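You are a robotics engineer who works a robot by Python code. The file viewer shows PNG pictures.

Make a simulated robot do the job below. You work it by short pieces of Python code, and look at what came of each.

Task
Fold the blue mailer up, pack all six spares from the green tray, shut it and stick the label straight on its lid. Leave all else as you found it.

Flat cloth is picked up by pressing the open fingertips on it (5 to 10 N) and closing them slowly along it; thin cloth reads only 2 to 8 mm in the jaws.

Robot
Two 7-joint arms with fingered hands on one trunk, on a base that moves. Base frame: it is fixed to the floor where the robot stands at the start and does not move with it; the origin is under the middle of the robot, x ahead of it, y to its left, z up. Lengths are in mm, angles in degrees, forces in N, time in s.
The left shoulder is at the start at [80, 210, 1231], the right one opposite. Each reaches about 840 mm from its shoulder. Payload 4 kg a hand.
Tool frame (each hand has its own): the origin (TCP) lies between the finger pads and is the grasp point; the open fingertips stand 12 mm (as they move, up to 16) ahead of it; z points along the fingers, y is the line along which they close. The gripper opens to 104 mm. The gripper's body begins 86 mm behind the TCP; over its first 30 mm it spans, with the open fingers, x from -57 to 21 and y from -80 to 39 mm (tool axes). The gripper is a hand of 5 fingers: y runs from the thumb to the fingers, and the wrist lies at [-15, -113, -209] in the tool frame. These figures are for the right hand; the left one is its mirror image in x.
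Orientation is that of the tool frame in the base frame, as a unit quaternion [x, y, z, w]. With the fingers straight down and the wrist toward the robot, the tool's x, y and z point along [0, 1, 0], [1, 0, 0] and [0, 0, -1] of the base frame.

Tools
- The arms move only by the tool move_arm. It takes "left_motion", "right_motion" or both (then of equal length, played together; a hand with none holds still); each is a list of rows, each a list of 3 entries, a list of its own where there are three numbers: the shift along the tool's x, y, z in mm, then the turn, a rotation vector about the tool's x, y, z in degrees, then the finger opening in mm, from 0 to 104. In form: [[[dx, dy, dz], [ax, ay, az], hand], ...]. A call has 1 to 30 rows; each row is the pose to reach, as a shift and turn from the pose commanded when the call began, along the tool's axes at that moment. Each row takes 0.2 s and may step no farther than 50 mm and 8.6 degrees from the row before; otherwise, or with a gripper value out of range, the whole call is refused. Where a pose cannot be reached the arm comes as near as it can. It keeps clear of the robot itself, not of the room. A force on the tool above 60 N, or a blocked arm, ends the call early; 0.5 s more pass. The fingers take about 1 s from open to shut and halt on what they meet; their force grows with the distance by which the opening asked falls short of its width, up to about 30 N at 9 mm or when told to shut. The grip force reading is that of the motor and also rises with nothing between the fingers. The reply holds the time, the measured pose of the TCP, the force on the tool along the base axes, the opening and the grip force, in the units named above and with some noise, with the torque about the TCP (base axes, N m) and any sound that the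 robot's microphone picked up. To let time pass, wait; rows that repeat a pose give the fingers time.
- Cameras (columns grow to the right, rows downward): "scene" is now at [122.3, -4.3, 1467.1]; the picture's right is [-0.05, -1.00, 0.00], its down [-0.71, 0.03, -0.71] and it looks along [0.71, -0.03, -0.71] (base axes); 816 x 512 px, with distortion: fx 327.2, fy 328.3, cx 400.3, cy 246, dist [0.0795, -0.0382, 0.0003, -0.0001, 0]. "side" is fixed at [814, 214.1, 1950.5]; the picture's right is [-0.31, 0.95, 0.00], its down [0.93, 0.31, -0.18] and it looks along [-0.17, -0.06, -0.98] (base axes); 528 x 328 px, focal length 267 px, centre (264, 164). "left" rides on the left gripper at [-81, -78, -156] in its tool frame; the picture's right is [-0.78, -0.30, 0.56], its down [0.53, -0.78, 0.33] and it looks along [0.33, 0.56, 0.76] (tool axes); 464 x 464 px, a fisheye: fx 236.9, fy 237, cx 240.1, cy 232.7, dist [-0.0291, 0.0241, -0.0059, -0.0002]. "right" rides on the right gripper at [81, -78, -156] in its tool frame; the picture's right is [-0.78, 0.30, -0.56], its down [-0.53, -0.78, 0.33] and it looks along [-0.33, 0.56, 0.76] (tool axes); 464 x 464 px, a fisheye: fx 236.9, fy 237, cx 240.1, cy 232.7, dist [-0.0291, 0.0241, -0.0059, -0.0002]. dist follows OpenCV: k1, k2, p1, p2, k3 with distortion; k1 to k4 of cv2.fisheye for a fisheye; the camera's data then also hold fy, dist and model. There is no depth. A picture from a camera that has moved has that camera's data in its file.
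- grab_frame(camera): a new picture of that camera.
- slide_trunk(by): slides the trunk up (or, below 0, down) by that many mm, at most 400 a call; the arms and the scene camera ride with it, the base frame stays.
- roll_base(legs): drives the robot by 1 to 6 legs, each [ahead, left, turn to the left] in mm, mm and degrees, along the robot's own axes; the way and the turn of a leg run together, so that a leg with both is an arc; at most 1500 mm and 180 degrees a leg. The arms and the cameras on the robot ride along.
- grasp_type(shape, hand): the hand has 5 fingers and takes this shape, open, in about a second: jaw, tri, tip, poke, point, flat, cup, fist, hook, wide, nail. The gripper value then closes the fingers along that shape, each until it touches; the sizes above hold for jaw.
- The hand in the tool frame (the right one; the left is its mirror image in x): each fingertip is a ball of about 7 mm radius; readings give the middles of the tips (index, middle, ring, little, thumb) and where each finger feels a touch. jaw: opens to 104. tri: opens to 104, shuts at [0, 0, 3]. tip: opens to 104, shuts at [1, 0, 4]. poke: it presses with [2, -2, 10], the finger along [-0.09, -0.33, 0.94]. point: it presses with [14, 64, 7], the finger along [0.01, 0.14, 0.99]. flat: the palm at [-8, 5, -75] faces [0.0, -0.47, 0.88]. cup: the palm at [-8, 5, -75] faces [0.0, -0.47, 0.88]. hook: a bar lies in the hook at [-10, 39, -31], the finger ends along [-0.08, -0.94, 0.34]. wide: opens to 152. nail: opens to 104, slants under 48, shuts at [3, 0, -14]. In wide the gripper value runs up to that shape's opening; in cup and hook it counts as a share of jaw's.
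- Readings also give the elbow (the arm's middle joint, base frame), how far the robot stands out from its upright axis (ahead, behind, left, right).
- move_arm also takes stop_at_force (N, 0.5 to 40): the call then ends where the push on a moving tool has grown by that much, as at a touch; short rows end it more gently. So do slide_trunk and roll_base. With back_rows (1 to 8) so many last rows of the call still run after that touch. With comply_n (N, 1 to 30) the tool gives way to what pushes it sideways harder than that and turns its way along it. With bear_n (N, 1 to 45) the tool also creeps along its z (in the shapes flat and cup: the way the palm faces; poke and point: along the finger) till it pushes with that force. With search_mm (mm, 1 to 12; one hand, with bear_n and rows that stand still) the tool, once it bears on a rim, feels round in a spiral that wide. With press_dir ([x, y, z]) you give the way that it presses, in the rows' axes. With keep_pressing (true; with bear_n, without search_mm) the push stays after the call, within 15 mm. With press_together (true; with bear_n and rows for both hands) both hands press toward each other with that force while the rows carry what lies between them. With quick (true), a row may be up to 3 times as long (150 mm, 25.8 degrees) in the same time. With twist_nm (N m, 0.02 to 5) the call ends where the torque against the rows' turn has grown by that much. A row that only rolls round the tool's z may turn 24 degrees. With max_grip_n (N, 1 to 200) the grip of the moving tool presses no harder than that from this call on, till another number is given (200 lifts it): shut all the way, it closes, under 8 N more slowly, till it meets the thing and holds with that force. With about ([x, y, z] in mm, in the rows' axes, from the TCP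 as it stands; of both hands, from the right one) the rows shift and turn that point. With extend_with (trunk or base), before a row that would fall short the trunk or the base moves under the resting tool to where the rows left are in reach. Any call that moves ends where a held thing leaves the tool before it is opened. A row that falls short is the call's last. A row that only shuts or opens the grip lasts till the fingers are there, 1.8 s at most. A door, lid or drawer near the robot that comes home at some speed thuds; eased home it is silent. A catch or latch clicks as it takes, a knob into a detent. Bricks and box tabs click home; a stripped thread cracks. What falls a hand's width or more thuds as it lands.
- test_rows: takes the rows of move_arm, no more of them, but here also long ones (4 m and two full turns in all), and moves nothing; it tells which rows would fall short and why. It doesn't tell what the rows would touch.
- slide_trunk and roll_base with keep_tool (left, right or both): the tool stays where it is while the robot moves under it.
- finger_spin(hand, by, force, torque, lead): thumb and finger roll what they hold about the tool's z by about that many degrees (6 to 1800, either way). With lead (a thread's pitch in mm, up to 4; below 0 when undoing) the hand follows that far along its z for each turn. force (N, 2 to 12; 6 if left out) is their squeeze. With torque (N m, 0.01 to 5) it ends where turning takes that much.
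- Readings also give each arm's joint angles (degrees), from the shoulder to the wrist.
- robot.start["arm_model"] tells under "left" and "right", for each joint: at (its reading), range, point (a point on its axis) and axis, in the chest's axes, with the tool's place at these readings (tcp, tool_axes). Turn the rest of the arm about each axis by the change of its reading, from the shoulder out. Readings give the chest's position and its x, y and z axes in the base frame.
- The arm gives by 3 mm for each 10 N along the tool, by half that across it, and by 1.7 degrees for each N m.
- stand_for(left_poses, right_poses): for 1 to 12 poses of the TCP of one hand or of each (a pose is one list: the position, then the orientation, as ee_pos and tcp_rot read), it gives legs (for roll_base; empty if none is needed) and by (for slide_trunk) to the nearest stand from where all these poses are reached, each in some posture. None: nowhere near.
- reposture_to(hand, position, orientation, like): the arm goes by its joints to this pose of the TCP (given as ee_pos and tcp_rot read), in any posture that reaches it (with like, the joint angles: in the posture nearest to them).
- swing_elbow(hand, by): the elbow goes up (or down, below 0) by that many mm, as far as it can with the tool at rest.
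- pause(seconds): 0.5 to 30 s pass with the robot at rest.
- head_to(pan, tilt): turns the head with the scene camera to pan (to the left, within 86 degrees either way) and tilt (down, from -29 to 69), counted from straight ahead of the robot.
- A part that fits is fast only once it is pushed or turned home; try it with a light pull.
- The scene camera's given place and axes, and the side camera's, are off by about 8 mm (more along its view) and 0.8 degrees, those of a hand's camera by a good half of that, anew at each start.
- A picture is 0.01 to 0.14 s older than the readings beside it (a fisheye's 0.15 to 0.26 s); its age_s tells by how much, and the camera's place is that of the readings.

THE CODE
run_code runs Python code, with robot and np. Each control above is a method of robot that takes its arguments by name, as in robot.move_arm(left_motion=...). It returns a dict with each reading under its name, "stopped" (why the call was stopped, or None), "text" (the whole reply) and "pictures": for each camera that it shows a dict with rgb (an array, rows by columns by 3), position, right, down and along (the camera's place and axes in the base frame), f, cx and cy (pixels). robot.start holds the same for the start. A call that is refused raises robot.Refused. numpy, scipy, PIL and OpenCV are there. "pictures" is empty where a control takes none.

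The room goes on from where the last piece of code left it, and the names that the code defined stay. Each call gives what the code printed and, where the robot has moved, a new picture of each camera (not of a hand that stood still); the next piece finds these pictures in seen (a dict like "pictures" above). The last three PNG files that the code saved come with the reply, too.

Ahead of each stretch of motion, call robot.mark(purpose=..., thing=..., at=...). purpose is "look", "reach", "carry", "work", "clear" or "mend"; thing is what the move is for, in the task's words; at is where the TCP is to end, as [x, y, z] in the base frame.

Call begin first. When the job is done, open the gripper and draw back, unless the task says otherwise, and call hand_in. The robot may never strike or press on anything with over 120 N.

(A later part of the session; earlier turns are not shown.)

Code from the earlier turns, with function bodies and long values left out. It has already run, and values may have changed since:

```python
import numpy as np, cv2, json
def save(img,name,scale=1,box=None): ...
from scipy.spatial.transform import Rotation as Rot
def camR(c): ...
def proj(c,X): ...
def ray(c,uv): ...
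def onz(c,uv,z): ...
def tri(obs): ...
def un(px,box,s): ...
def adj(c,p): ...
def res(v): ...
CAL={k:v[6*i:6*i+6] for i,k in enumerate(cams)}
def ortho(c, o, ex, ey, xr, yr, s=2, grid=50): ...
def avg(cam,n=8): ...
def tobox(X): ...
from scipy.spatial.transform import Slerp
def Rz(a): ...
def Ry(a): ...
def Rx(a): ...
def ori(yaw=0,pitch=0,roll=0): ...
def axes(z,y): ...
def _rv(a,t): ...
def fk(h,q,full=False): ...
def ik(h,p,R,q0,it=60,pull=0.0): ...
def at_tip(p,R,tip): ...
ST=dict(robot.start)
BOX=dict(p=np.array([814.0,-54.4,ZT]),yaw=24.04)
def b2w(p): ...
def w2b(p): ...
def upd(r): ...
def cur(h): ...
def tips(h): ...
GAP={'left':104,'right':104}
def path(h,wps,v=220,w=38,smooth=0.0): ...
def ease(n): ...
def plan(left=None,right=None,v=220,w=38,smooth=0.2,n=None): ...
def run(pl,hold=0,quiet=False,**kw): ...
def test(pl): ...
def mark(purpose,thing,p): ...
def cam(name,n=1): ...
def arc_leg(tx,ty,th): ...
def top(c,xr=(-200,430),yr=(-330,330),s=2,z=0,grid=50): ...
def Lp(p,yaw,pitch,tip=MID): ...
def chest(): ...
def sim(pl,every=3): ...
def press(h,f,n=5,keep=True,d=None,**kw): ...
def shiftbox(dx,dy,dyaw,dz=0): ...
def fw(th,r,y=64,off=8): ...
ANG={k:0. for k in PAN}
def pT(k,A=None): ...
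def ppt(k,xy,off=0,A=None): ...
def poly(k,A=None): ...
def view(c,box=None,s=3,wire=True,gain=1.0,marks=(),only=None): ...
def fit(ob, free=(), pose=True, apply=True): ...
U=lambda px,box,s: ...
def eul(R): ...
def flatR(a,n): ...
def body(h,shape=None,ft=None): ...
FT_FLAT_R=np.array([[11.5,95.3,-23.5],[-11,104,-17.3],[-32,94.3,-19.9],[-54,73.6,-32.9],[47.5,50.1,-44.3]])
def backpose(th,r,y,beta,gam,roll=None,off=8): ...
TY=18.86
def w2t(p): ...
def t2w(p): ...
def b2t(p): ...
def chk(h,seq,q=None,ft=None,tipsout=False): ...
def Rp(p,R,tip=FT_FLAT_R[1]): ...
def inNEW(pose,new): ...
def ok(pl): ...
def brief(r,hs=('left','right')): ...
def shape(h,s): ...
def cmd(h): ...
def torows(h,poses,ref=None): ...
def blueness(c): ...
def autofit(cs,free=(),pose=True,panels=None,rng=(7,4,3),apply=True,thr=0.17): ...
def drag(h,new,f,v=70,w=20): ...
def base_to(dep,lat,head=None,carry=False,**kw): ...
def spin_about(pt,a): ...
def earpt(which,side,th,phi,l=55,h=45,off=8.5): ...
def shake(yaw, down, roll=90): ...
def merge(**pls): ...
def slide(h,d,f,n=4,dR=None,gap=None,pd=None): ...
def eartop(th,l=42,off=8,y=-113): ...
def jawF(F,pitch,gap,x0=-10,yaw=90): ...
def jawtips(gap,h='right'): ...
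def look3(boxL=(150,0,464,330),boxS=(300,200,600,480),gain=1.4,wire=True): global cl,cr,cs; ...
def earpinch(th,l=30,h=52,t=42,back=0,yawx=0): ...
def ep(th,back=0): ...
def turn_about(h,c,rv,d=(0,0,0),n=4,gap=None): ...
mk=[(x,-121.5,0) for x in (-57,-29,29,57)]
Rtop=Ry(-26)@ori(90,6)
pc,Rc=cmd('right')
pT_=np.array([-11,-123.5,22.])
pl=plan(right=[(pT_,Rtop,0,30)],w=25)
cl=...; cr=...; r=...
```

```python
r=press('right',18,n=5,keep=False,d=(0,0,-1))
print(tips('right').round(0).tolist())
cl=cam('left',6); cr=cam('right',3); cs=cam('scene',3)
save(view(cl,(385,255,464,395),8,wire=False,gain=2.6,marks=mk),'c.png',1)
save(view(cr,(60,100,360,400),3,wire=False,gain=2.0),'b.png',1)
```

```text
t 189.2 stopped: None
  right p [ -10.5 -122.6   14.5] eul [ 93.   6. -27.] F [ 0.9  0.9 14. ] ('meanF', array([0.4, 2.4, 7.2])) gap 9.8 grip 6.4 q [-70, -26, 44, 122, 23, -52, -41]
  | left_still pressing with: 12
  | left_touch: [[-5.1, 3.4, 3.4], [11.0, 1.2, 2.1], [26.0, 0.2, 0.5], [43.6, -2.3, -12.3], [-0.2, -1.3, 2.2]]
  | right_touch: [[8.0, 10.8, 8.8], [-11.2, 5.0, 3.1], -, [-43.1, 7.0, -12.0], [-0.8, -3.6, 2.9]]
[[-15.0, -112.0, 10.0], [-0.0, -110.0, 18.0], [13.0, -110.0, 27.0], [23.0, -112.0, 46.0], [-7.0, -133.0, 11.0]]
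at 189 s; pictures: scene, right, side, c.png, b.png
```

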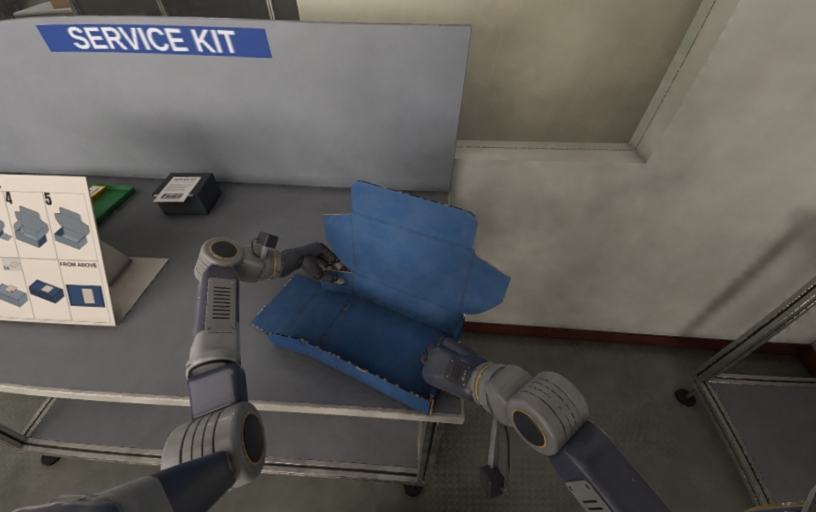

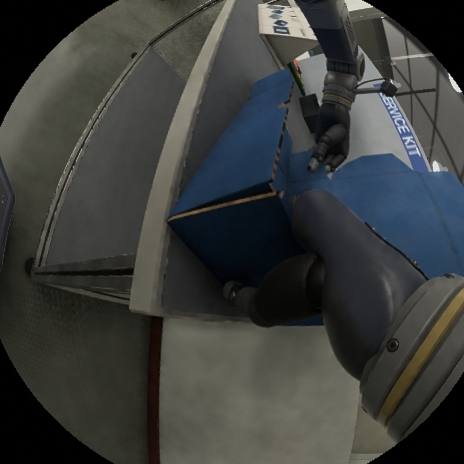

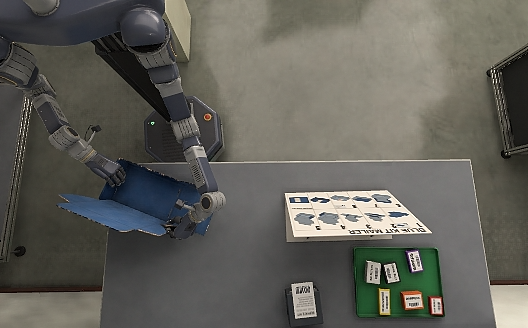

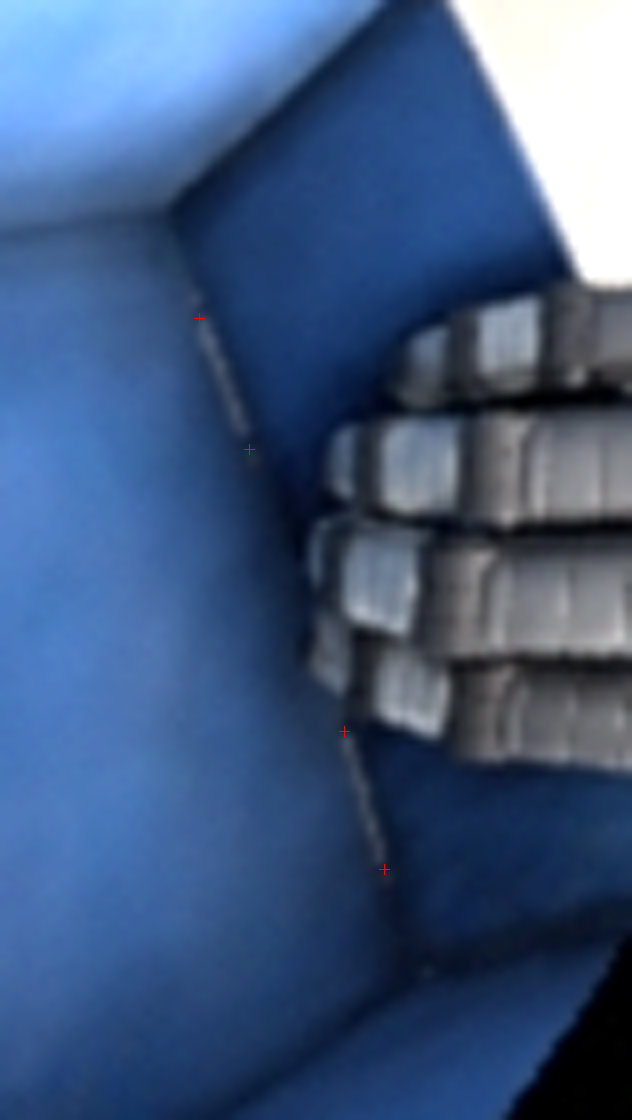

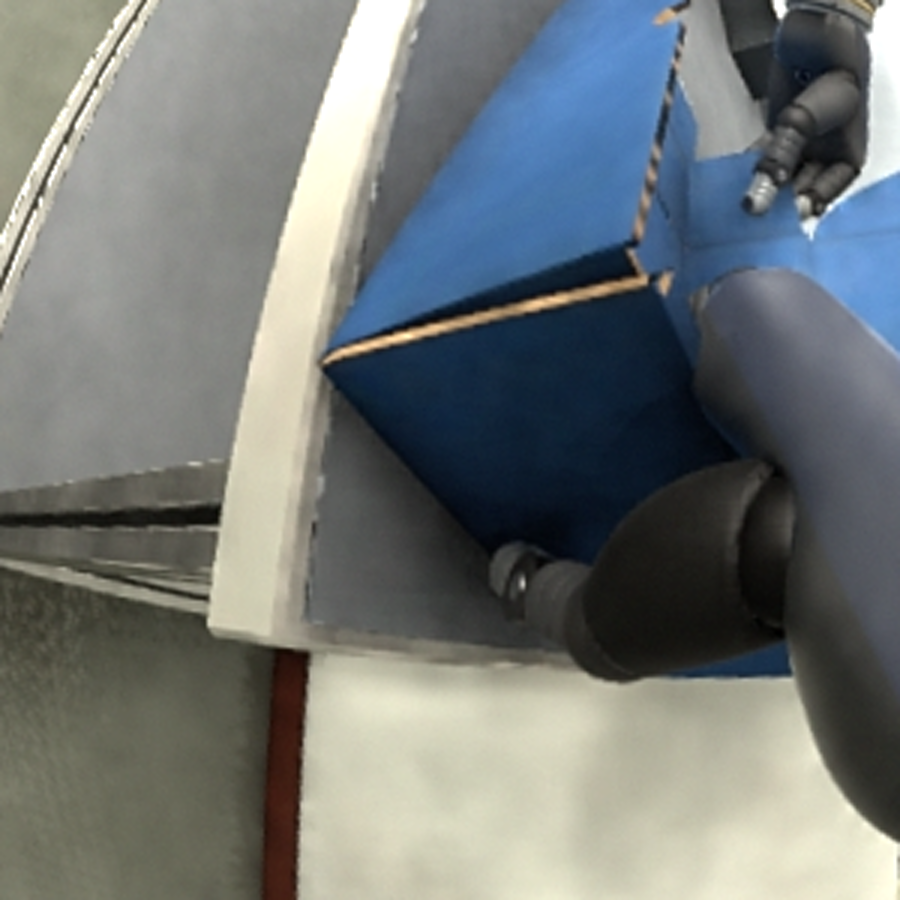

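```python
ANG.update(outR=90,rimR=90,inR=90,bearR=90,fearR=90,front=83)
print(b2t((0,0,0)), BOX['yaw']-TY)
def carry(hs,dep,lat,yawT,n,lift=10,dz=3):
    tgt=w2b(t2w((dep,lat,0))); tgt[2]=0; dy=yawT+TY-BOX['yaw']; out={}
    us=np.array(list(ease(n)))
    for h in hs:
        pc,Rc=cmd(h); rows=[(pc+[0,0,lift*.6],Rc,GAP[h])]
        for i,u in enumerate(us):
            z=lift if i<n-2 else (lift*.75+dz*.25 if i==n-2 else (lift+dz)/2)
            rows.append((tgt*u+Rz(dy*u)@pc+[0,0,z],Rz(dy*u)@Rc,GAP[h]))
        rows.append((tgt+Rz(dy)@pc+[0,0,dz],Rz(dy)@Rc,GAP[h])); out[h]=rows
    return out,(tgt[0],tgt[1],dy)
pl,dB=carry(('left','right'),108,165,33,10); print(dB)
sim(pl,every=4); print(ok(pl))
```

```text
[122.2 148.7   0. ] -21.706166210867362
(np.float64(-19.18009630079623), np.float64(9.859837376438838), np.float64(54.706166210867366))
left 0 [5, 38, 13, 57, 50, -82, -17] err 0 0 elb [-278.   93.  133.] wr [-62. 298. 175.]
left 4 [6, 18, 16, 86, 47, -76, 0] err 0 0 elb [-360.   41.   89.] wr [-174.  259.  179.]
left 8 [2, -9, 16, 113, 37, -56, 23] err 0 0 elb [-480.  -34.   87.] wr [-276.  167.  179.]
left 11 [3, -19, 11, 118, 29, -46, 34] err 0 0 elb [-522.  -57.  103.] wr [-299.  131.  172.]
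right 0 [-69, -25, 44, 122, 23, -53, -43] err 0 0 elb [-227. -509.  115.] wr [ -84. -259.  198.]
right 4 [-92, -10, 90, 110, 49, -77, -86] err 0 0 elb [-220. -423.   85.] wr [   8. -267.  202.]
right 6 [-107, -37, 93, 99, 74, -65, -87] err 35 5 elb [-117. -509.  140.] wr [  71. -283.  202.]
right 7 [-107, -45, 92, 94, 85, -63, -93] err 71 10 elb [ -96. -531.  166.] wr [ 101. -306.  202.]
right 8 [-107, -49, 92, 89, 92, -64, -100] err 104 15 elb [ -85. -542.  183.] wr [ 125. -328.  202.]
right 9 [-107, -52, 92, 85, 97, -66, -105] err 129 19 elb [ -79. -548.  193.] wr [ 142. -344.  200.]
right 10 [-107, -53, 92, 83, 99, -67, -108] err 143 20 elb [ -76. -551.  198.] wr [ 150. -353.  199.]
right 11 [-107, -52, 92, 83, 99, -67, -108] err 143 21 elb [ -77. -550.  197.] wr [ 150. -353.  195.]
True
at 189 s; pictures: scene, side
```

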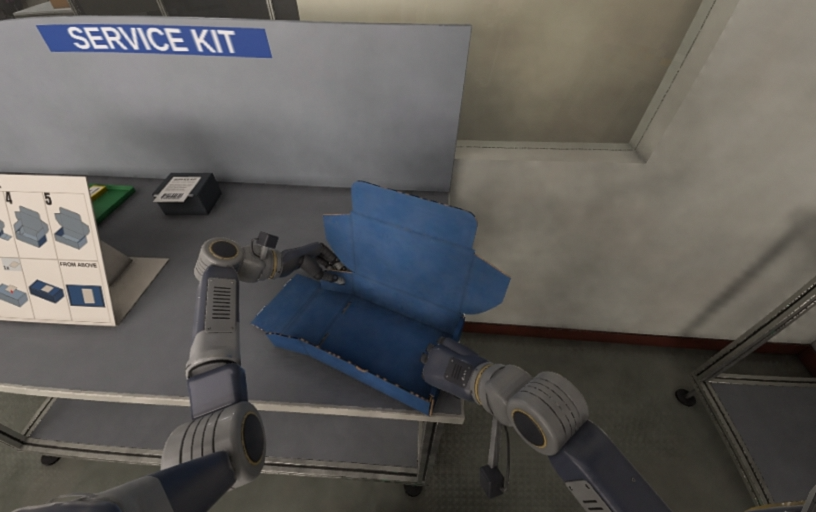

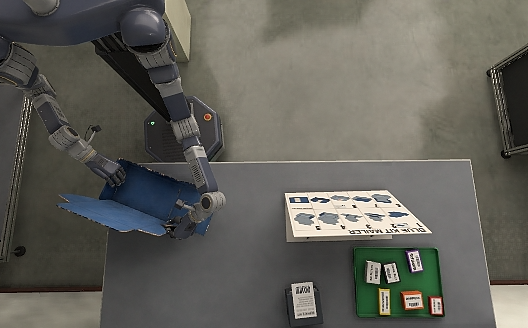

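```python
mark('carry','half-folded mailer',pl['right'][-1][0])
r=run(pl,hold=1,max_grip_n=25)
shiftbox(*dB); ANG['back']=87
cs=cam('scene',3); cd=cam('side',3)
autofit([cs],['back','lid'],pose=True,panels=['lid','tuck','dustR','dustL','outL','inL','front'],rng=(12,8,5,3))
print(b2t((0,0,0)), BOX['yaw']-TY); brief(r)
save(view(cs,(220,150,600,500),2.8,gain=1.3),'a.png',1)
```

```text
t 194.4 stopped: None
  left p [-97.9 160.8  49.3] eul [ 65.  -0. -50.] F [ 2.7 -2.9  5. ]  gap 0.2 grip 25.2 q [2, -20, 13, 119, 30, -46, 33]
  right p [ 75.6 -70.6  12.2] eul [148.   5. -26.] F [-1.3  0.9  8.6]  gap 6.3 grip 24.8 q [24, 30, -30, 77, 64, -96, -114]
  | left_touch: [[-6.6, 2.3, 4.1], [9.7, 1.1, 2.7], [26.4, -0.6, -1.0], [43.9, -1.6, -12.4], [1.4, -0.7, 1.9]]
  | right_touch: [[4.6, 5.8, 3.3], [-11.5, 6.3, 2.5], [-27.6, 5.9, -0.8], [-43.5, 6.8, -12.8], [-1.6, -4.0, 2.5]]
autofit [-5.4  1.5 -0.1] {'back': 87.5, 'lid': -2.7} n [145] med 0.3
[102.7 163.3   0. ] 32.911625377706564
t 194.4 stopped: None
  left p [ 82.8 150.1  49.3] eul [ 10.  -0. -50.] F [-0.7 -3.9  5. ]  gap 0.2 grip 25.2 q [2, -20, 13, 119, 30, -46, 33]
  right p [  -5.3 -125.3   12.2] eul [ 93.   5. -26.] F [-0.   1.6  8.6]  gap 6.3 grip 24.8 q [24, 30, -30, 77, 64, -96, -114]
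  | left_touch: [[-6.6, 2.3, 4.1], [9.7, 1.1, 2.7], [26.4, -0.6, -1.0], [43.9, -1.6, -12.4], [1.4, -0.7, 1.9]]
  | right_touch: [[4.6, 5.8, 3.3], [-11.5, 6.3, 2.5], [-27.6, 5.9, -0.8], [-43.5, 6.8, -12.8], [-1.6, -4.0, 2.5]]
at 194 s; pictures: scene, right, left, side, a.png
```

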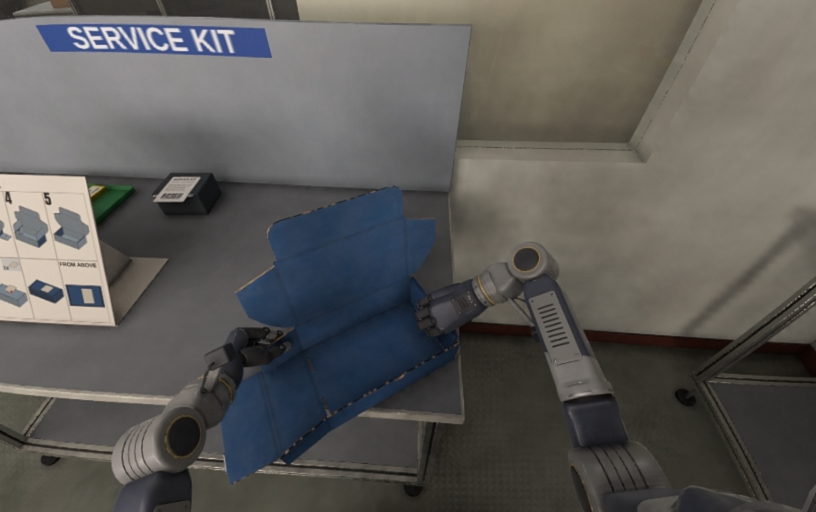

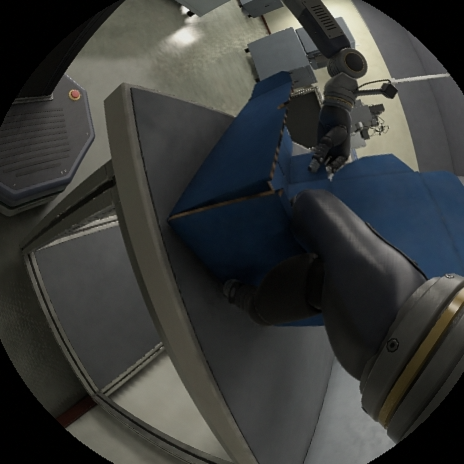

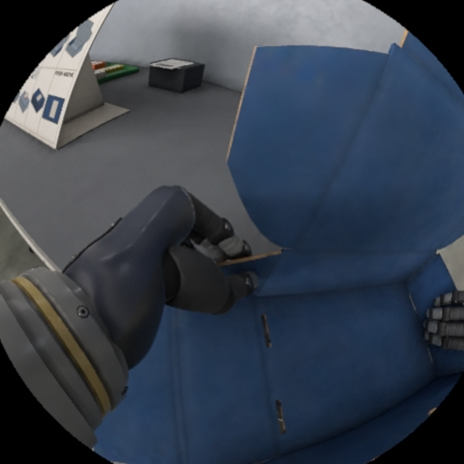

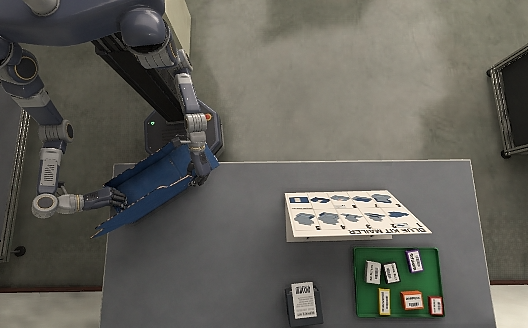

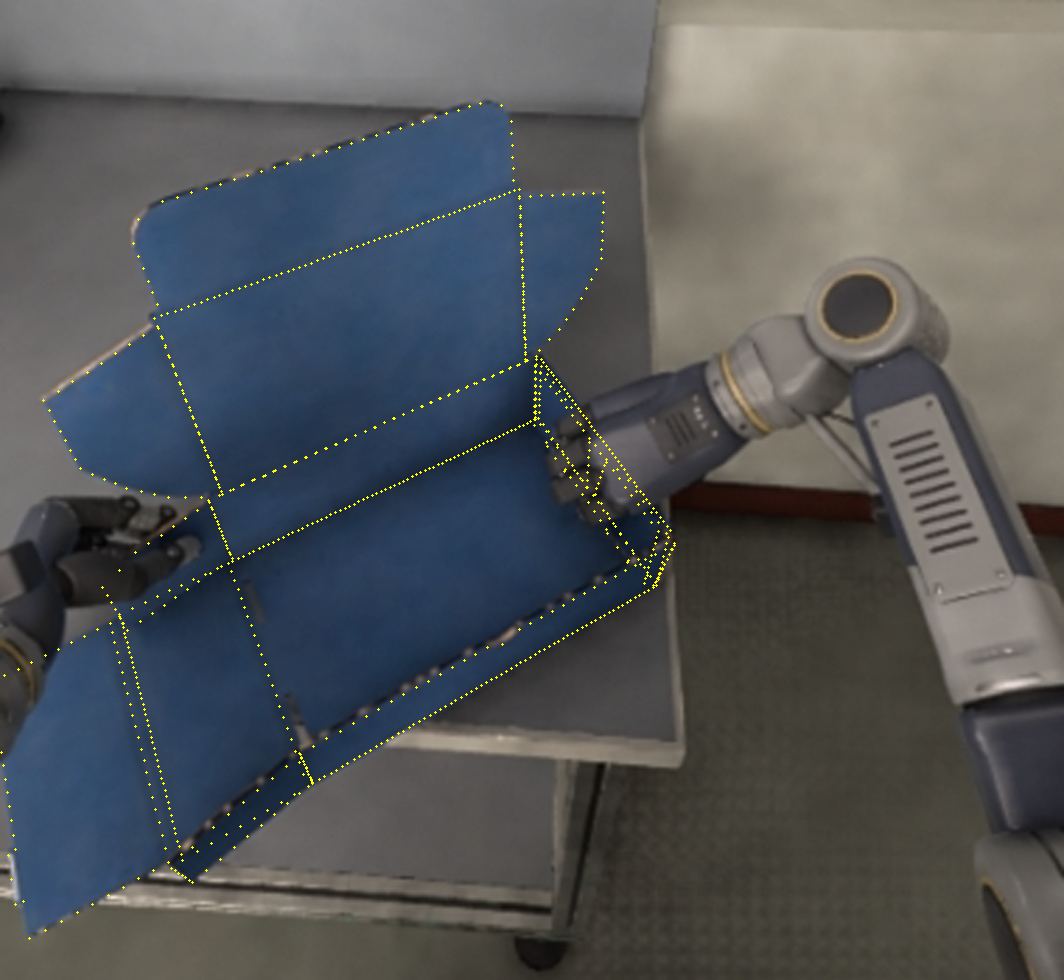

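```python
print(CAL)
# the scene camera reads 3 mm short and 5 mm to the right against both hands: correct it
bias=Rz(TY)@np.array([2.6,5,0]); BOX['p']=BOX['p']+bias
_cam0=cam
def cam(name,n=1):
    c=_cam0(name,n)
    if name=='scene':
        c=dict(c); c['position']=np.array(c['position'],float)+Rz(ST['robot x, y, heading'][2])@np.array([3.1,4.7,0])
    return c
p0,R0_=cur('right'); print(p0,cur('left')[0])
Rf=ori(0,0); sl=Slerp([0,1],Rot.from_matrix([R0_,Rf]))
seqR=[(p0+[0,0,10],R0_,30,60),(p0+[-8,2,50],sl(.04).as_matrix(),40),(np.array([-25,-115,102.]),sl(.2).as_matrix(),55),(np.array([-55,-55,108.]),sl(.85).as_matrix(),100),(np.array([-66,-42,75.]),Rf,104,130),(np.array([-62,-42,17.]),Rf,104,110)]
pl=plan(right=seqR,smooth=0.15); print(len(pl['right']))
for p,R,g in pl['right']: print((p+jawtips(g)@R.T).round(0)[[0,3,4]].tolist())
if ok(pl):
    mark('reach','base of the mailer',(-60,-42,10))
    r=run(pl)
    r=press('right',18,n=4)
    cs=cam('scene',3); cl=cam('left',4)
    ANG['front']=87
    save(view(cs,(220,150,600,500),2.8,gain=1.3),'a.png',1)
    save(view(cl,(200,150,464,464),3,gain=1.6,wire=False),'c.png',1)
    print(tips('right').round(0).tolist())
```

```text
{'scene': array([ 0.7,  3. ,  0.4, -0.2,  0.1,  0.6]), 'side': array([ 1.1, -1.5,  1.5, -0.3, -0.1,  0.1]), 'right': array([ 2.1, -1.2,  0.6,  0.1,  0. , -0.5]), 'left': array([-0.3,  1.2,  1.9,  0.3, -0. ,  0. ])}
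[ -10.2 -128.1   12.2] [ 77.9 147.4  49.3]
19
[[-15.0, -115.0, 11.0], [21.0, -114.0, 47.0], [-8.0, -141.0, 12.0]]
[[-17.0, -106.0, 25.0], [19.0, -106.0, 62.0], [-10.0, -150.0, 24.0]]
[[-20.0, -98.0, 53.0], [16.0, -102.0, 90.0], [-16.0, -153.0, 51.0]]
[[-22.0, -90.0, 79.0], [15.0, -98.0, 115.0], [-24.0, -152.0, 75.0]]
[[-20.0, -81.0, 96.0], [16.0, -95.0, 131.0], [-32.0, -149.0, 90.0]]
[[-19.0, -72.0, 103.0], [16.0, -92.0, 137.0], [-41.0, -143.0, 95.0]]
[[-17.0, -64.0, 104.0], [17.0, -89.0, 137.0], [-50.0, -137.0, 95.0]]
[[-14.0, -57.0, 106.0], [17.0, -87.0, 137.0], [-60.0, -129.0, 95.0]]
[[-11.0, -51.0, 107.0], [16.0, -85.0, 137.0], [-70.0, -120.0, 96.0]]
[[-9.0, -46.0, 108.0], [16.0, -84.0, 136.0], [-79.0, -111.0, 97.0]]
[[-6.0, -42.0, 108.0], [14.0, -83.0, 135.0], [-89.0, -100.0, 98.0]]
[[-4.0, -39.0, 109.0], [12.0, -83.0, 134.0], [-98.0, -88.0, 99.0]]
[[-2.0, -37.0, 108.0], [9.0, -83.0, 132.0], [-107.0, -76.0, 101.0]]
[[-2.0, -36.0, 99.0], [4.0, -84.0, 122.0], [-115.0, -63.0, 95.0]]
[[-5.0, -36.0, 81.0], [-4.0, -85.0, 104.0], [-122.0, -50.0, 80.0]]
[[-6.0, -36.0, 61.0], [-8.0, -85.0, 83.0], [-125.0, -43.0, 62.0]]
[[-5.0, -36.0, 40.0], [-7.0, -85.0, 62.0], [-124.0, -42.0, 41.0]]
[[-4.0, -36.0, 24.0], [-6.0, -85.0, 46.0], [-123.0, -42.0, 25.0]]
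[[-3.0, -36.0, 14.0], [-5.0, -85.0, 36.0], [-122.0, -42.0, 15.0]]
t 199.2 stopped: None
  right p [-63.1 -41.6  15.3] eul [-0. -0. -0.] F [-0.3  0.1  0.3]  gap 95.7 grip 0.0 q [6, 2, -33, 114, 1, -79, 0]
  | left_touch: [[-5.6, 1.6, 4.3], [9.5, 0.7, 1.8], [26.4, -1.1, -0.9], [42.4, -2.2, -12.8], [0.6, -1.6, 2.3]]
t 200.6 stopped: None
  right p [-61.9 -42.6   7.7] eul [-0.  2. -0.] F [-3.5 -0.4 14.3] ('meanF', array([-2. ,  0.1, 10.1])) gap 94.8 grip 0.1 q [6, -1, -32, 114, 0, -74, -1]
  | left_touch: [[-5.9, 2.9, 4.0], [9.5, 1.2, 2.4], [26.9, -1.6, -1.3], [42.2, -2.3, -13.4], [-0.1, -1.0, 3.3]]
  | right_still pressing with: 18
  | right_touch: [-, [-8.0, 60.9, 10.9], -, -, -]
[[-4.0, -37.0, 7.0], [-4.0, -54.0, 6.0], [-3.0, -70.0, 9.0], [-7.0, -86.0, 28.0], [-121.0, -42.0, 3.0]]
at 202 s; pictures: scene, right, side, a.png, c.png
```

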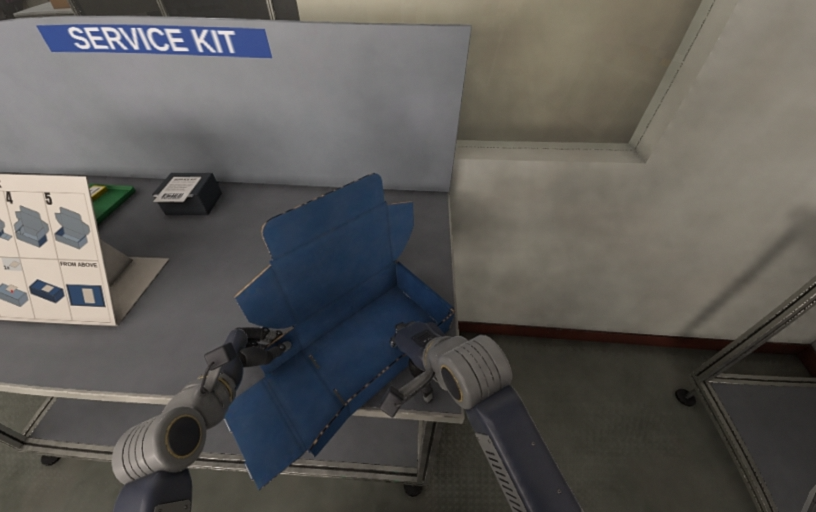

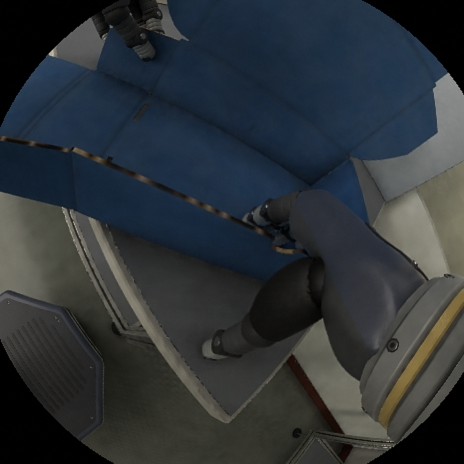

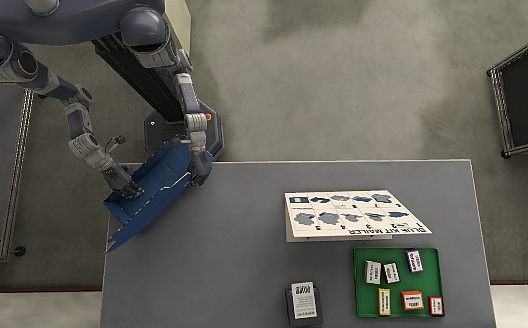

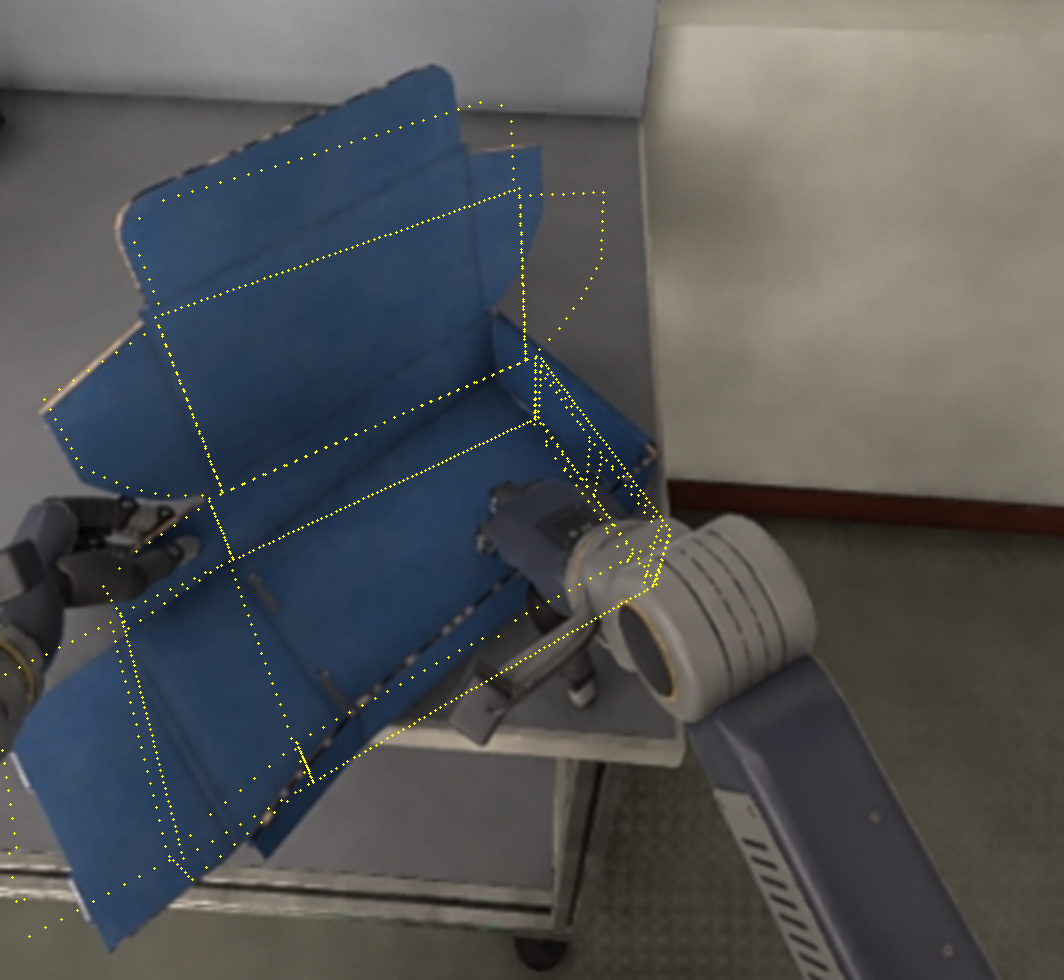

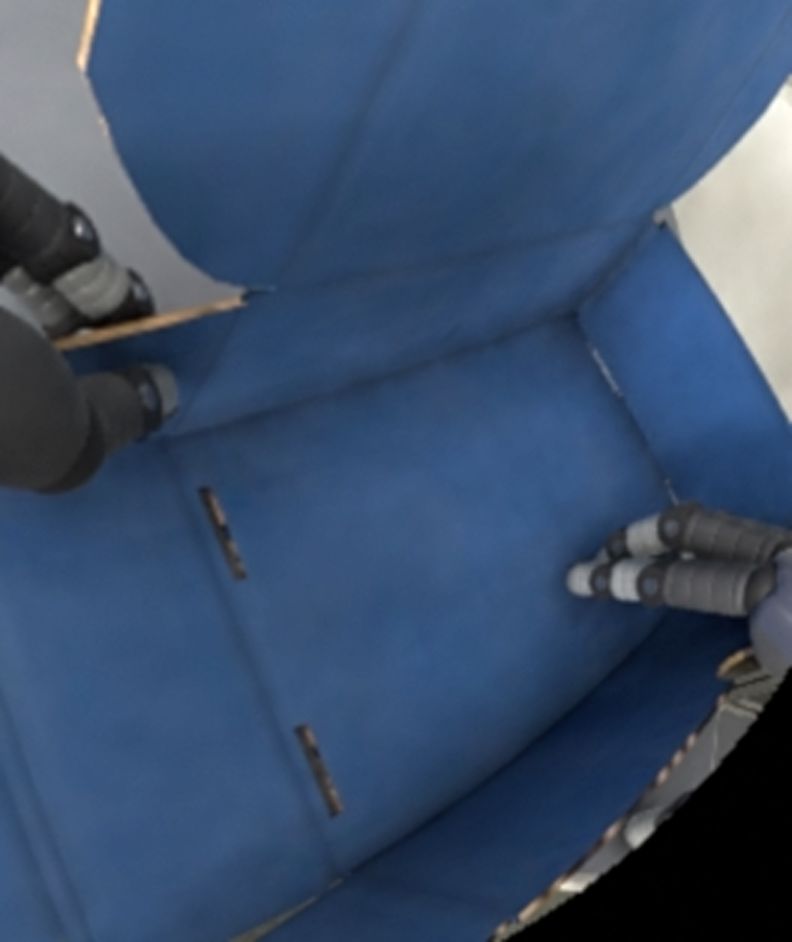

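```python
B_old=dict(BOX)
c0=np.array([81,125,0.]); d=c0-Rz(13)@c0; shiftbox(d[0],d[1],13)
ANG['front']=83; ANG['bearL']=0
autofit([cs],['back','lid'],pose=True,panels=['lid','tuck','dustR','dustL','outL','inL','front'],rng=(12,8,5,3))
print(b2t((0,0,0)), BOX['yaw']-TY); brief(r); print(tips('right').round(0).tolist()); print(tips('left').round(0).tolist())
cr=cam('right',3)
save(view(cs,(220,150,600,500),2.8,gain=1.3),'a.png',1)
save(view(cr,None,2.2,gain=1.5),'b.png',1)
cp,A=chest(); print('chest',w2b(cp).round(0),ST['robot x, y, heading'][2]-BOX['yaw'])
```

```text
autofit [-1.3  1.3 -0.8] {'back': 87.2, 'lid': -3.1} n [131] med 0.54
[137.  172.1   0. ] 45.069648222295335
t 200.6 stopped: None
  left p [ 83.3 150.5  47. ] eul [ -2.  -0. -50.] F [ 1.4 -3.2  4.7] ('meanF', array([ 0.9, -2.9,  4.4])) gap 0.2 grip 25.1 q [2, -20, 13, 119, 30, -46, 33]
  right p [-94.6  -8.9   7.7] eul [-12.   2.  -0.] F [-3.5  0.3 14.3] ('meanF', array([-1.9,  0.5, 10.1])) gap 94.8 grip 0.1 q [6, -1, -32, 114, 0, -74, -1]
  | left_touch: [[-5.9, 2.9, 4.0], [9.5, 1.2, 2.4], [26.9, -1.6, -1.3], [42.2, -2.3, -13.4], [-0.1, -1.0, 3.3]]
  | right_still pressing with: 18
  | right_touch: [-, [-8.0, 60.9, 10.9], -, -, -]
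[[-37.0, -16.0, 7.0], [-41.0, -32.0, 6.0], [-43.0, -48.0, 9.0], [-50.0, -63.0, 28.0], [-152.0, 4.0, 3.0]]
[[89.0, 144.0, 47.0], [89.0, 155.0, 38.0], [88.0, 168.0, 26.0], [87.0, 188.0, 22.0], [77.0, 149.0, 46.0]]
chest [-384.  272.  377.] -39.22964822229534
at 204 s; pictures: a.png, b.png
```

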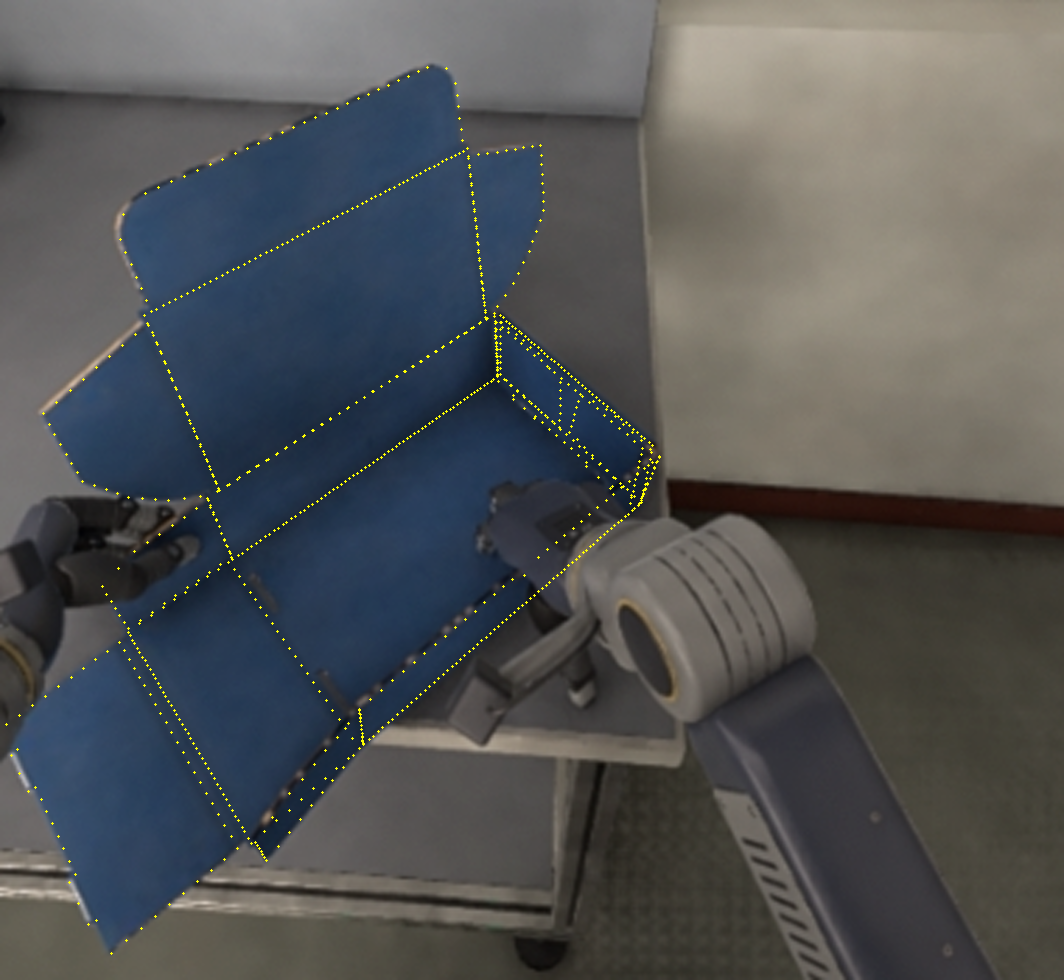

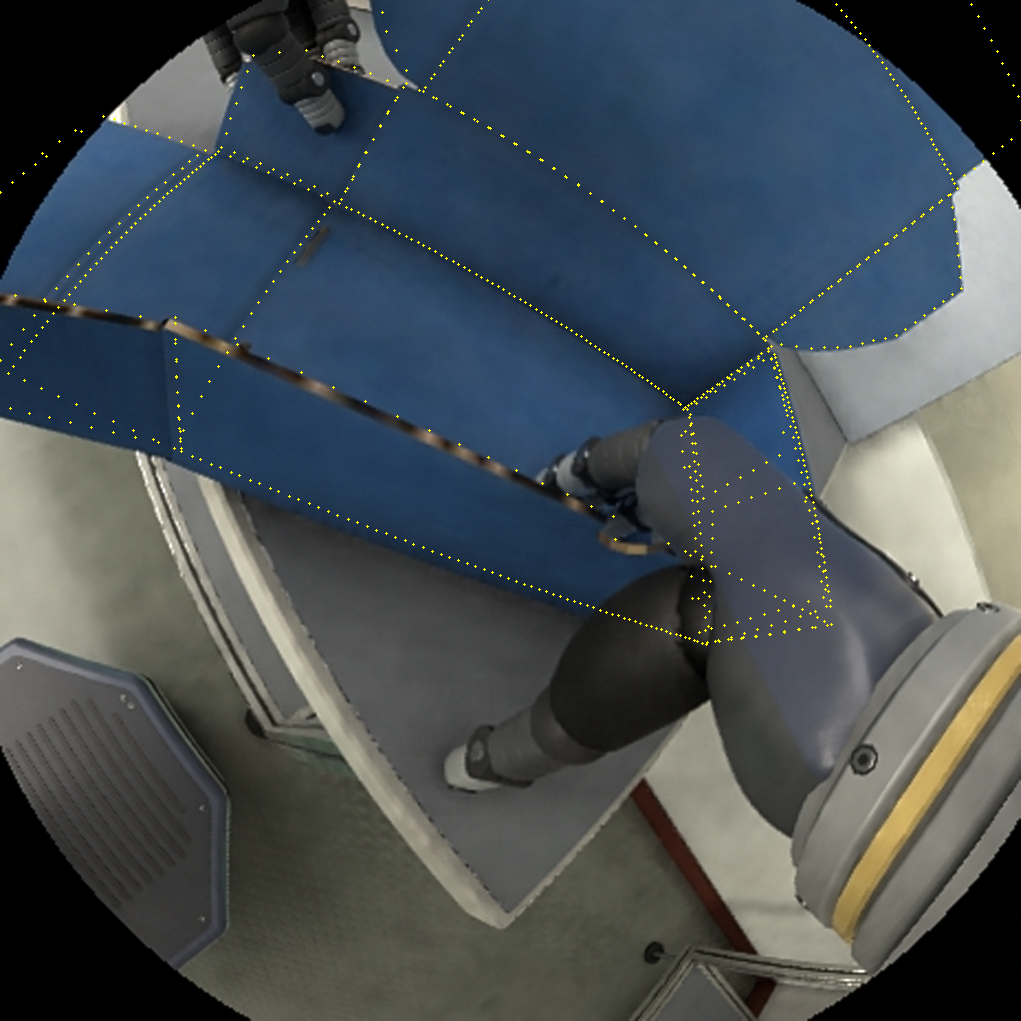

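```python
Mx=np.diag([1,-1,1.]); FT_FLAT_L=FT_FLAT_R*[-1,1,1]
def mirR(R): return Mx@R@np.diag([-1,1,1.])
def LP(p,yaw,down=27,roll=90,k=1):
    R=mirR(shake(yaw,down,roll)); return (np.array(p,float)-R@FT_FLAT_L[k],R)
print([j['range'] for j in robot.start['arm_model']['left']['joints']] if 'joints' in robot.start['arm_model']['left'] else robot.start['arm_model']['left'])
pre=LP((110,216,48),8,25)
bk=[LP(earpt('back','L',th,ph,l=55,h=44,off=10),yw,25) for th,ph,yw in [(85,-8,8),(88,15,8),(89,45,9),(89,75,10),(86,100,11),(84,125,12),(84,142,12),(84,154,12)]]
ret=[LP(earpt('back','L',84,128,h=44,off=14),12,25),LP((15,130,47),12,24),LP((-10,205,47),12,22),LP((-70,222,46),12,20),LP((-116,212,46),12,20),LP((-116,184,45),12,20)]
fr=[LP(earpt('front','L',th,ph,l=55,h=45,off=10),yw,dn) for th,ph,yw,dn in [(85,-8,12,20),(88,15,12,20),(89,45,11,21),(89,75,9,22),(86,100,7,23),(84,125,5,24),(84,142,3,25),(84,154,2,25)]]
q=chk('left',[pre]+bk+ret+fr,ft=FT_FLAT_L)
```

```text
{'at': [-8.18, 33.51, 7.45, 119.35, -4.93, -115.38, -3.03], 'range': [[-107.0, 107.0], [-66.0, 124.0], [-147.0, 147.0], [2.0, 147.0], [-164.0, 164.0], [-115.0, 115.0], [-172.0, 172.0]], 'point': [[76.9, 210.2, 70.3], [77.0, 210.2, 0.3], [126.4, 203.1, -74.7], [224.9, 186.4, -260.5], [251.2, 192.2, -166.2], [344.9, 202.0, 14.7], [387.2, 202.0, -41.0]], 'axis': [[-0.0024, 0.0001, 1.0], [-0.1424, -0.9898, -0.0002], [-0.5485, 0.0787, 0.8325], [-0.0343, -0.9968, 0.0716], [-0.4594, -0.0479, -0.8869], [0.042, -0.9986, 0.0322], [-0.6047, 0.0002, 0.7964]], 'slides': [False, False, False, False, False, False, False], 'tcp': [459.1, 186.9, -194.1], 'tool_axes': [[0.0, 1.0, -0.0003], [1.0, 0.0, 0.0036], [0.0036, -0.0003, -1.0]]}
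0 [88, 18, -42, 88, 82, -115, 12] err 10 2 elb [-149.  453.   88.] wr [140. 480. 164.] low 15 little
1 [86, 15, -45, 90, 80, -113, 14] err 0 0 elb [-159.  441.   84.] wr [133. 442. 158.] low 10 little
2 [89, 9, -44, 95, 77, -115, 13] err 8 2 elb [-180.  420.   79.] wr [108. 445. 160.] low 12 little
3 [79, 1, -29, 102, 71, -115, 12] err 24 6 elb [-208.  384.   77.] wr [ 76. 437. 161.] low 12 little
4 [48, -5, -2, 106, 70, -115, 13] err 6 1 elb [-235.  380.   80.] wr [ 52. 414. 161.] low 12 little
5 [32, -7, 7, 108, 71, -109, 16] err 0 0 elb [-245.  390.   82.] wr [ 45. 391. 163.] low 15 little
6 [20, -6, 14, 108, 71, -103, 19] err 0 0 elb [-240.  399.   81.] wr [ 47. 367. 165.] low 17 little
7 [13, -4, 18, 106, 70, -100, 20] err 0 0 elb [-229.  399.   80.] wr [ 56. 354. 164.] low 16 little
8 [9, -2, 21, 104, 70, -100, 21] err 0 0 elb [-220.  395.   78.] wr [ 65. 346. 163.] low 15 little
9 [4, -7, 28, 108, 72, -101, 20] err 0 0 elb [-240.  410.   82.] wr [ 46. 368. 165.] low 17 little
10 [-11, -16, 44, 110, 80, -98, 17] err 0 0 elb [-262.  452.   93.] wr [ 26. 398. 158.] low 14 little
11 [-25, -38, 56, 110, 101, -91, 6] err 0 0 elb [-290.  554.  148.] wr [  1. 476. 149.] low 12 little
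12 [-11, -48, 44, 114, 103, -90, -5] err 0 0 elb [-350.  558.  188.] wr [-60. 497. 139.] low 9 little
13 [0, -54, 34, 118, 99, -90, -10] err 0 0 elb [-393.  536.  212.] wr [-106.  487.  139.] low 9 little
14 [1, -51, 28, 120, 95, -87, -7] err 0 0 elb [-391.  529.  204.] wr [-106.  459.  138.] low 8 little
15 [-1, -49, 29, 119, 95, -86, -5] err 0 0 elb [-377.  533.  192.] wr [-92. 453. 136.] low 7 little
16 [-7, -45, 35, 117, 97, -86, -1] err 0 0 elb [-354.  540.  177.] wr [-68. 455. 138.] low 8 little
17 [-17, -40, 42, 115, 97, -85, 4] err 0 0 elb [-316.  548.  157.] wr [-35. 444. 143.] low 10 little
18 [-28, -36, 47, 113, 96, -83, 10] err 0 0 elb [-276.  551.  141.] wr [ -6. 419. 148.] low 11 little
19 [-37, -33, 51, 113, 94, -81, 15] err 0 0 elb [-249.  551.  132.] wr [  6. 393. 155.] low 15 little
20 [-43, -31, 52, 114, 91, -78, 19] err 0 0 elb [-228.  547.  126.] wr [  9. 366. 161.] low 17 little
21 [-48, -30, 53, 114, 89, -78, 21] err 0 0 elb [-215.  544.  123.] wr [  9. 348. 165.] low 17 little
22 [-49, -29, 52, 114, 88, -76, 22] err 0 0 elb [-211.  544.  122.] wr [  5. 340. 164.] low 16 little
at 204 s; pictures: none, as the robot has not moved
```

```python
pre=LP((120,220,52),18,28)
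bk=[LP(earpt('back','L',th,ph,l=55,h=45,off=off),yw,28) for th,ph,yw,off in [(85,-8,18,17),(88,15,18,11),(89,45,18,10),(89,75,17,10),(86,100,16,10),(84,125,15,10),(84,142,14,10),(84,154,14,10)]]
q=chk('left',[pre]+bk,ft=FT_FLAT_L)
p0,R0_=cur('left'); sl=Slerp([0,1],Rot.from_matrix([R0_,pre[1]]))
seqL=[(p0-6*R0_[:,2],R0_,22,50),(p0-55*R0_[:,2],sl(.1).as_matrix(),45,110),(pre[0],pre[1],70)]
pl=plan(left=seqL,smooth=0.15); print(len(pl['left']))
for p,R,g in pl['left']: print((p+jawtips(g,'left')@R.T).round(0)[[0,3,4]].tolist())
if ok(pl):
    mark('reach','left back ear of the mailer',pre[0])
    r=run(pl); r=shape('left','flat')
    cs=cam('scene',3); cr=cam('right',3); ANG['back']=84
    autofit([cs],['back','lid'],pose=True,panels=['lid','tuck','dustR','dustL','outL','inL','front'],rng=(7,5,3))
    save(view(cs,(180,150,560,500),2.8,gain=1.3),'a.png',1)
    save(view(cr,(0,0,464,260),2.4,gain=1.5),'b.png',1)
    print(tips('left').round(0).tolist())
```

```text
0 [66, 9, -11, 97, 71, -115, 18] err 20 5 elb [-166.  403.   78.] wr [106. 480. 181.] low 22 little
1 [68, 5, -21, 100, 70, -112, 19] err 0 0 elb [-187.  396.   77.] wr [ 95. 437. 172.] low 13 little
2 [62, -1, -10, 105, 69, -115, 18] err 3 1 elb [-214.  381.   78.] wr [ 65. 440. 174.] low 15 little
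3 [45, -7, 4, 111, 69, -114, 17] err 0 0 elb [-245.  379.   82.] wr [ 36. 430. 174.] low 16 little
4 [25, -11, 18, 114, 71, -107, 20] err 0 0 elb [-265.  399.   87.] wr [ 22. 409. 175.] low 16 little
5 [5, -12, 29, 114, 72, -100, 23] err 0 0 elb [-261.  422.   87.] wr [ 23. 385. 178.] low 19 little
6 [-10, -10, 38, 112, 71, -96, 26] err 0 0 elb [-243.  428.   84.] wr [ 35. 361. 179.] low 20 little
7 [-20, -6, 47, 109, 70, -96, 27] err 0 0 elb [-227.  420.   81.] wr [ 48. 348. 178.] low 19 little
8 [-27, -4, 53, 108, 69, -96, 27] err 0 0 elb [-218.  410.   79.] wr [ 57. 340. 177.] low 18 little
11
[[95.0, 145.0, 51.0], [99.0, 189.0, 25.0], [70.0, 151.0, 47.0]]
[[103.0, 153.0, 57.0], [106.0, 197.0, 32.0], [63.0, 159.0, 54.0]]
[[108.0, 167.0, 69.0], [111.0, 211.0, 43.0], [59.0, 174.0, 67.0]]
[[111.0, 181.0, 79.0], [115.0, 225.0, 53.0], [53.0, 191.0, 79.0]]
[[108.0, 191.0, 84.0], [112.0, 235.0, 56.0], [46.0, 206.0, 88.0]]
[[101.0, 200.0, 85.0], [106.0, 243.0, 55.0], [37.0, 221.0, 93.0]]
[[94.0, 209.0, 85.0], [100.0, 250.0, 53.0], [29.0, 237.0, 99.0]]
[[86.0, 217.0, 86.0], [92.0, 257.0, 52.0], [21.0, 253.0, 105.0]]
[[77.0, 226.0, 87.0], [84.0, 263.0, 51.0], [14.0, 269.0, 111.0]]
[[69.0, 232.0, 88.0], [76.0, 268.0, 50.0], [9.0, 282.0, 116.0]]
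[[65.0, 236.0, 88.0], [72.0, 271.0, 50.0], [6.0, 289.0, 118.0]]
t 209.4 stopped: None
  left p [ 39.3 264.3  99.8] eul [-41. -25. -76.] F [-0.4 -0.6  0.5]  gap 69.9 grip 0.1 q [92, 12, -41, 97, 77, -115, 19]
  | right_still pressing with: 18
  | right_touch: [-, [-7.9, 61.9, 11.3], -, -, [-0.5, -59.8, 8.0]]
autofit [0.8 0.5 0.3] {'back': 87.1, 'lid': -3.0} n [138] med 0.5
[[119.0, 215.0, 77.0], [122.0, 217.0, 50.0], [114.0, 234.0, 36.0], [101.0, 265.0, 32.0], [117.0, 241.0, 128.0]]
at 211 s; pictures: scene, left, side, a.png, b.png
```

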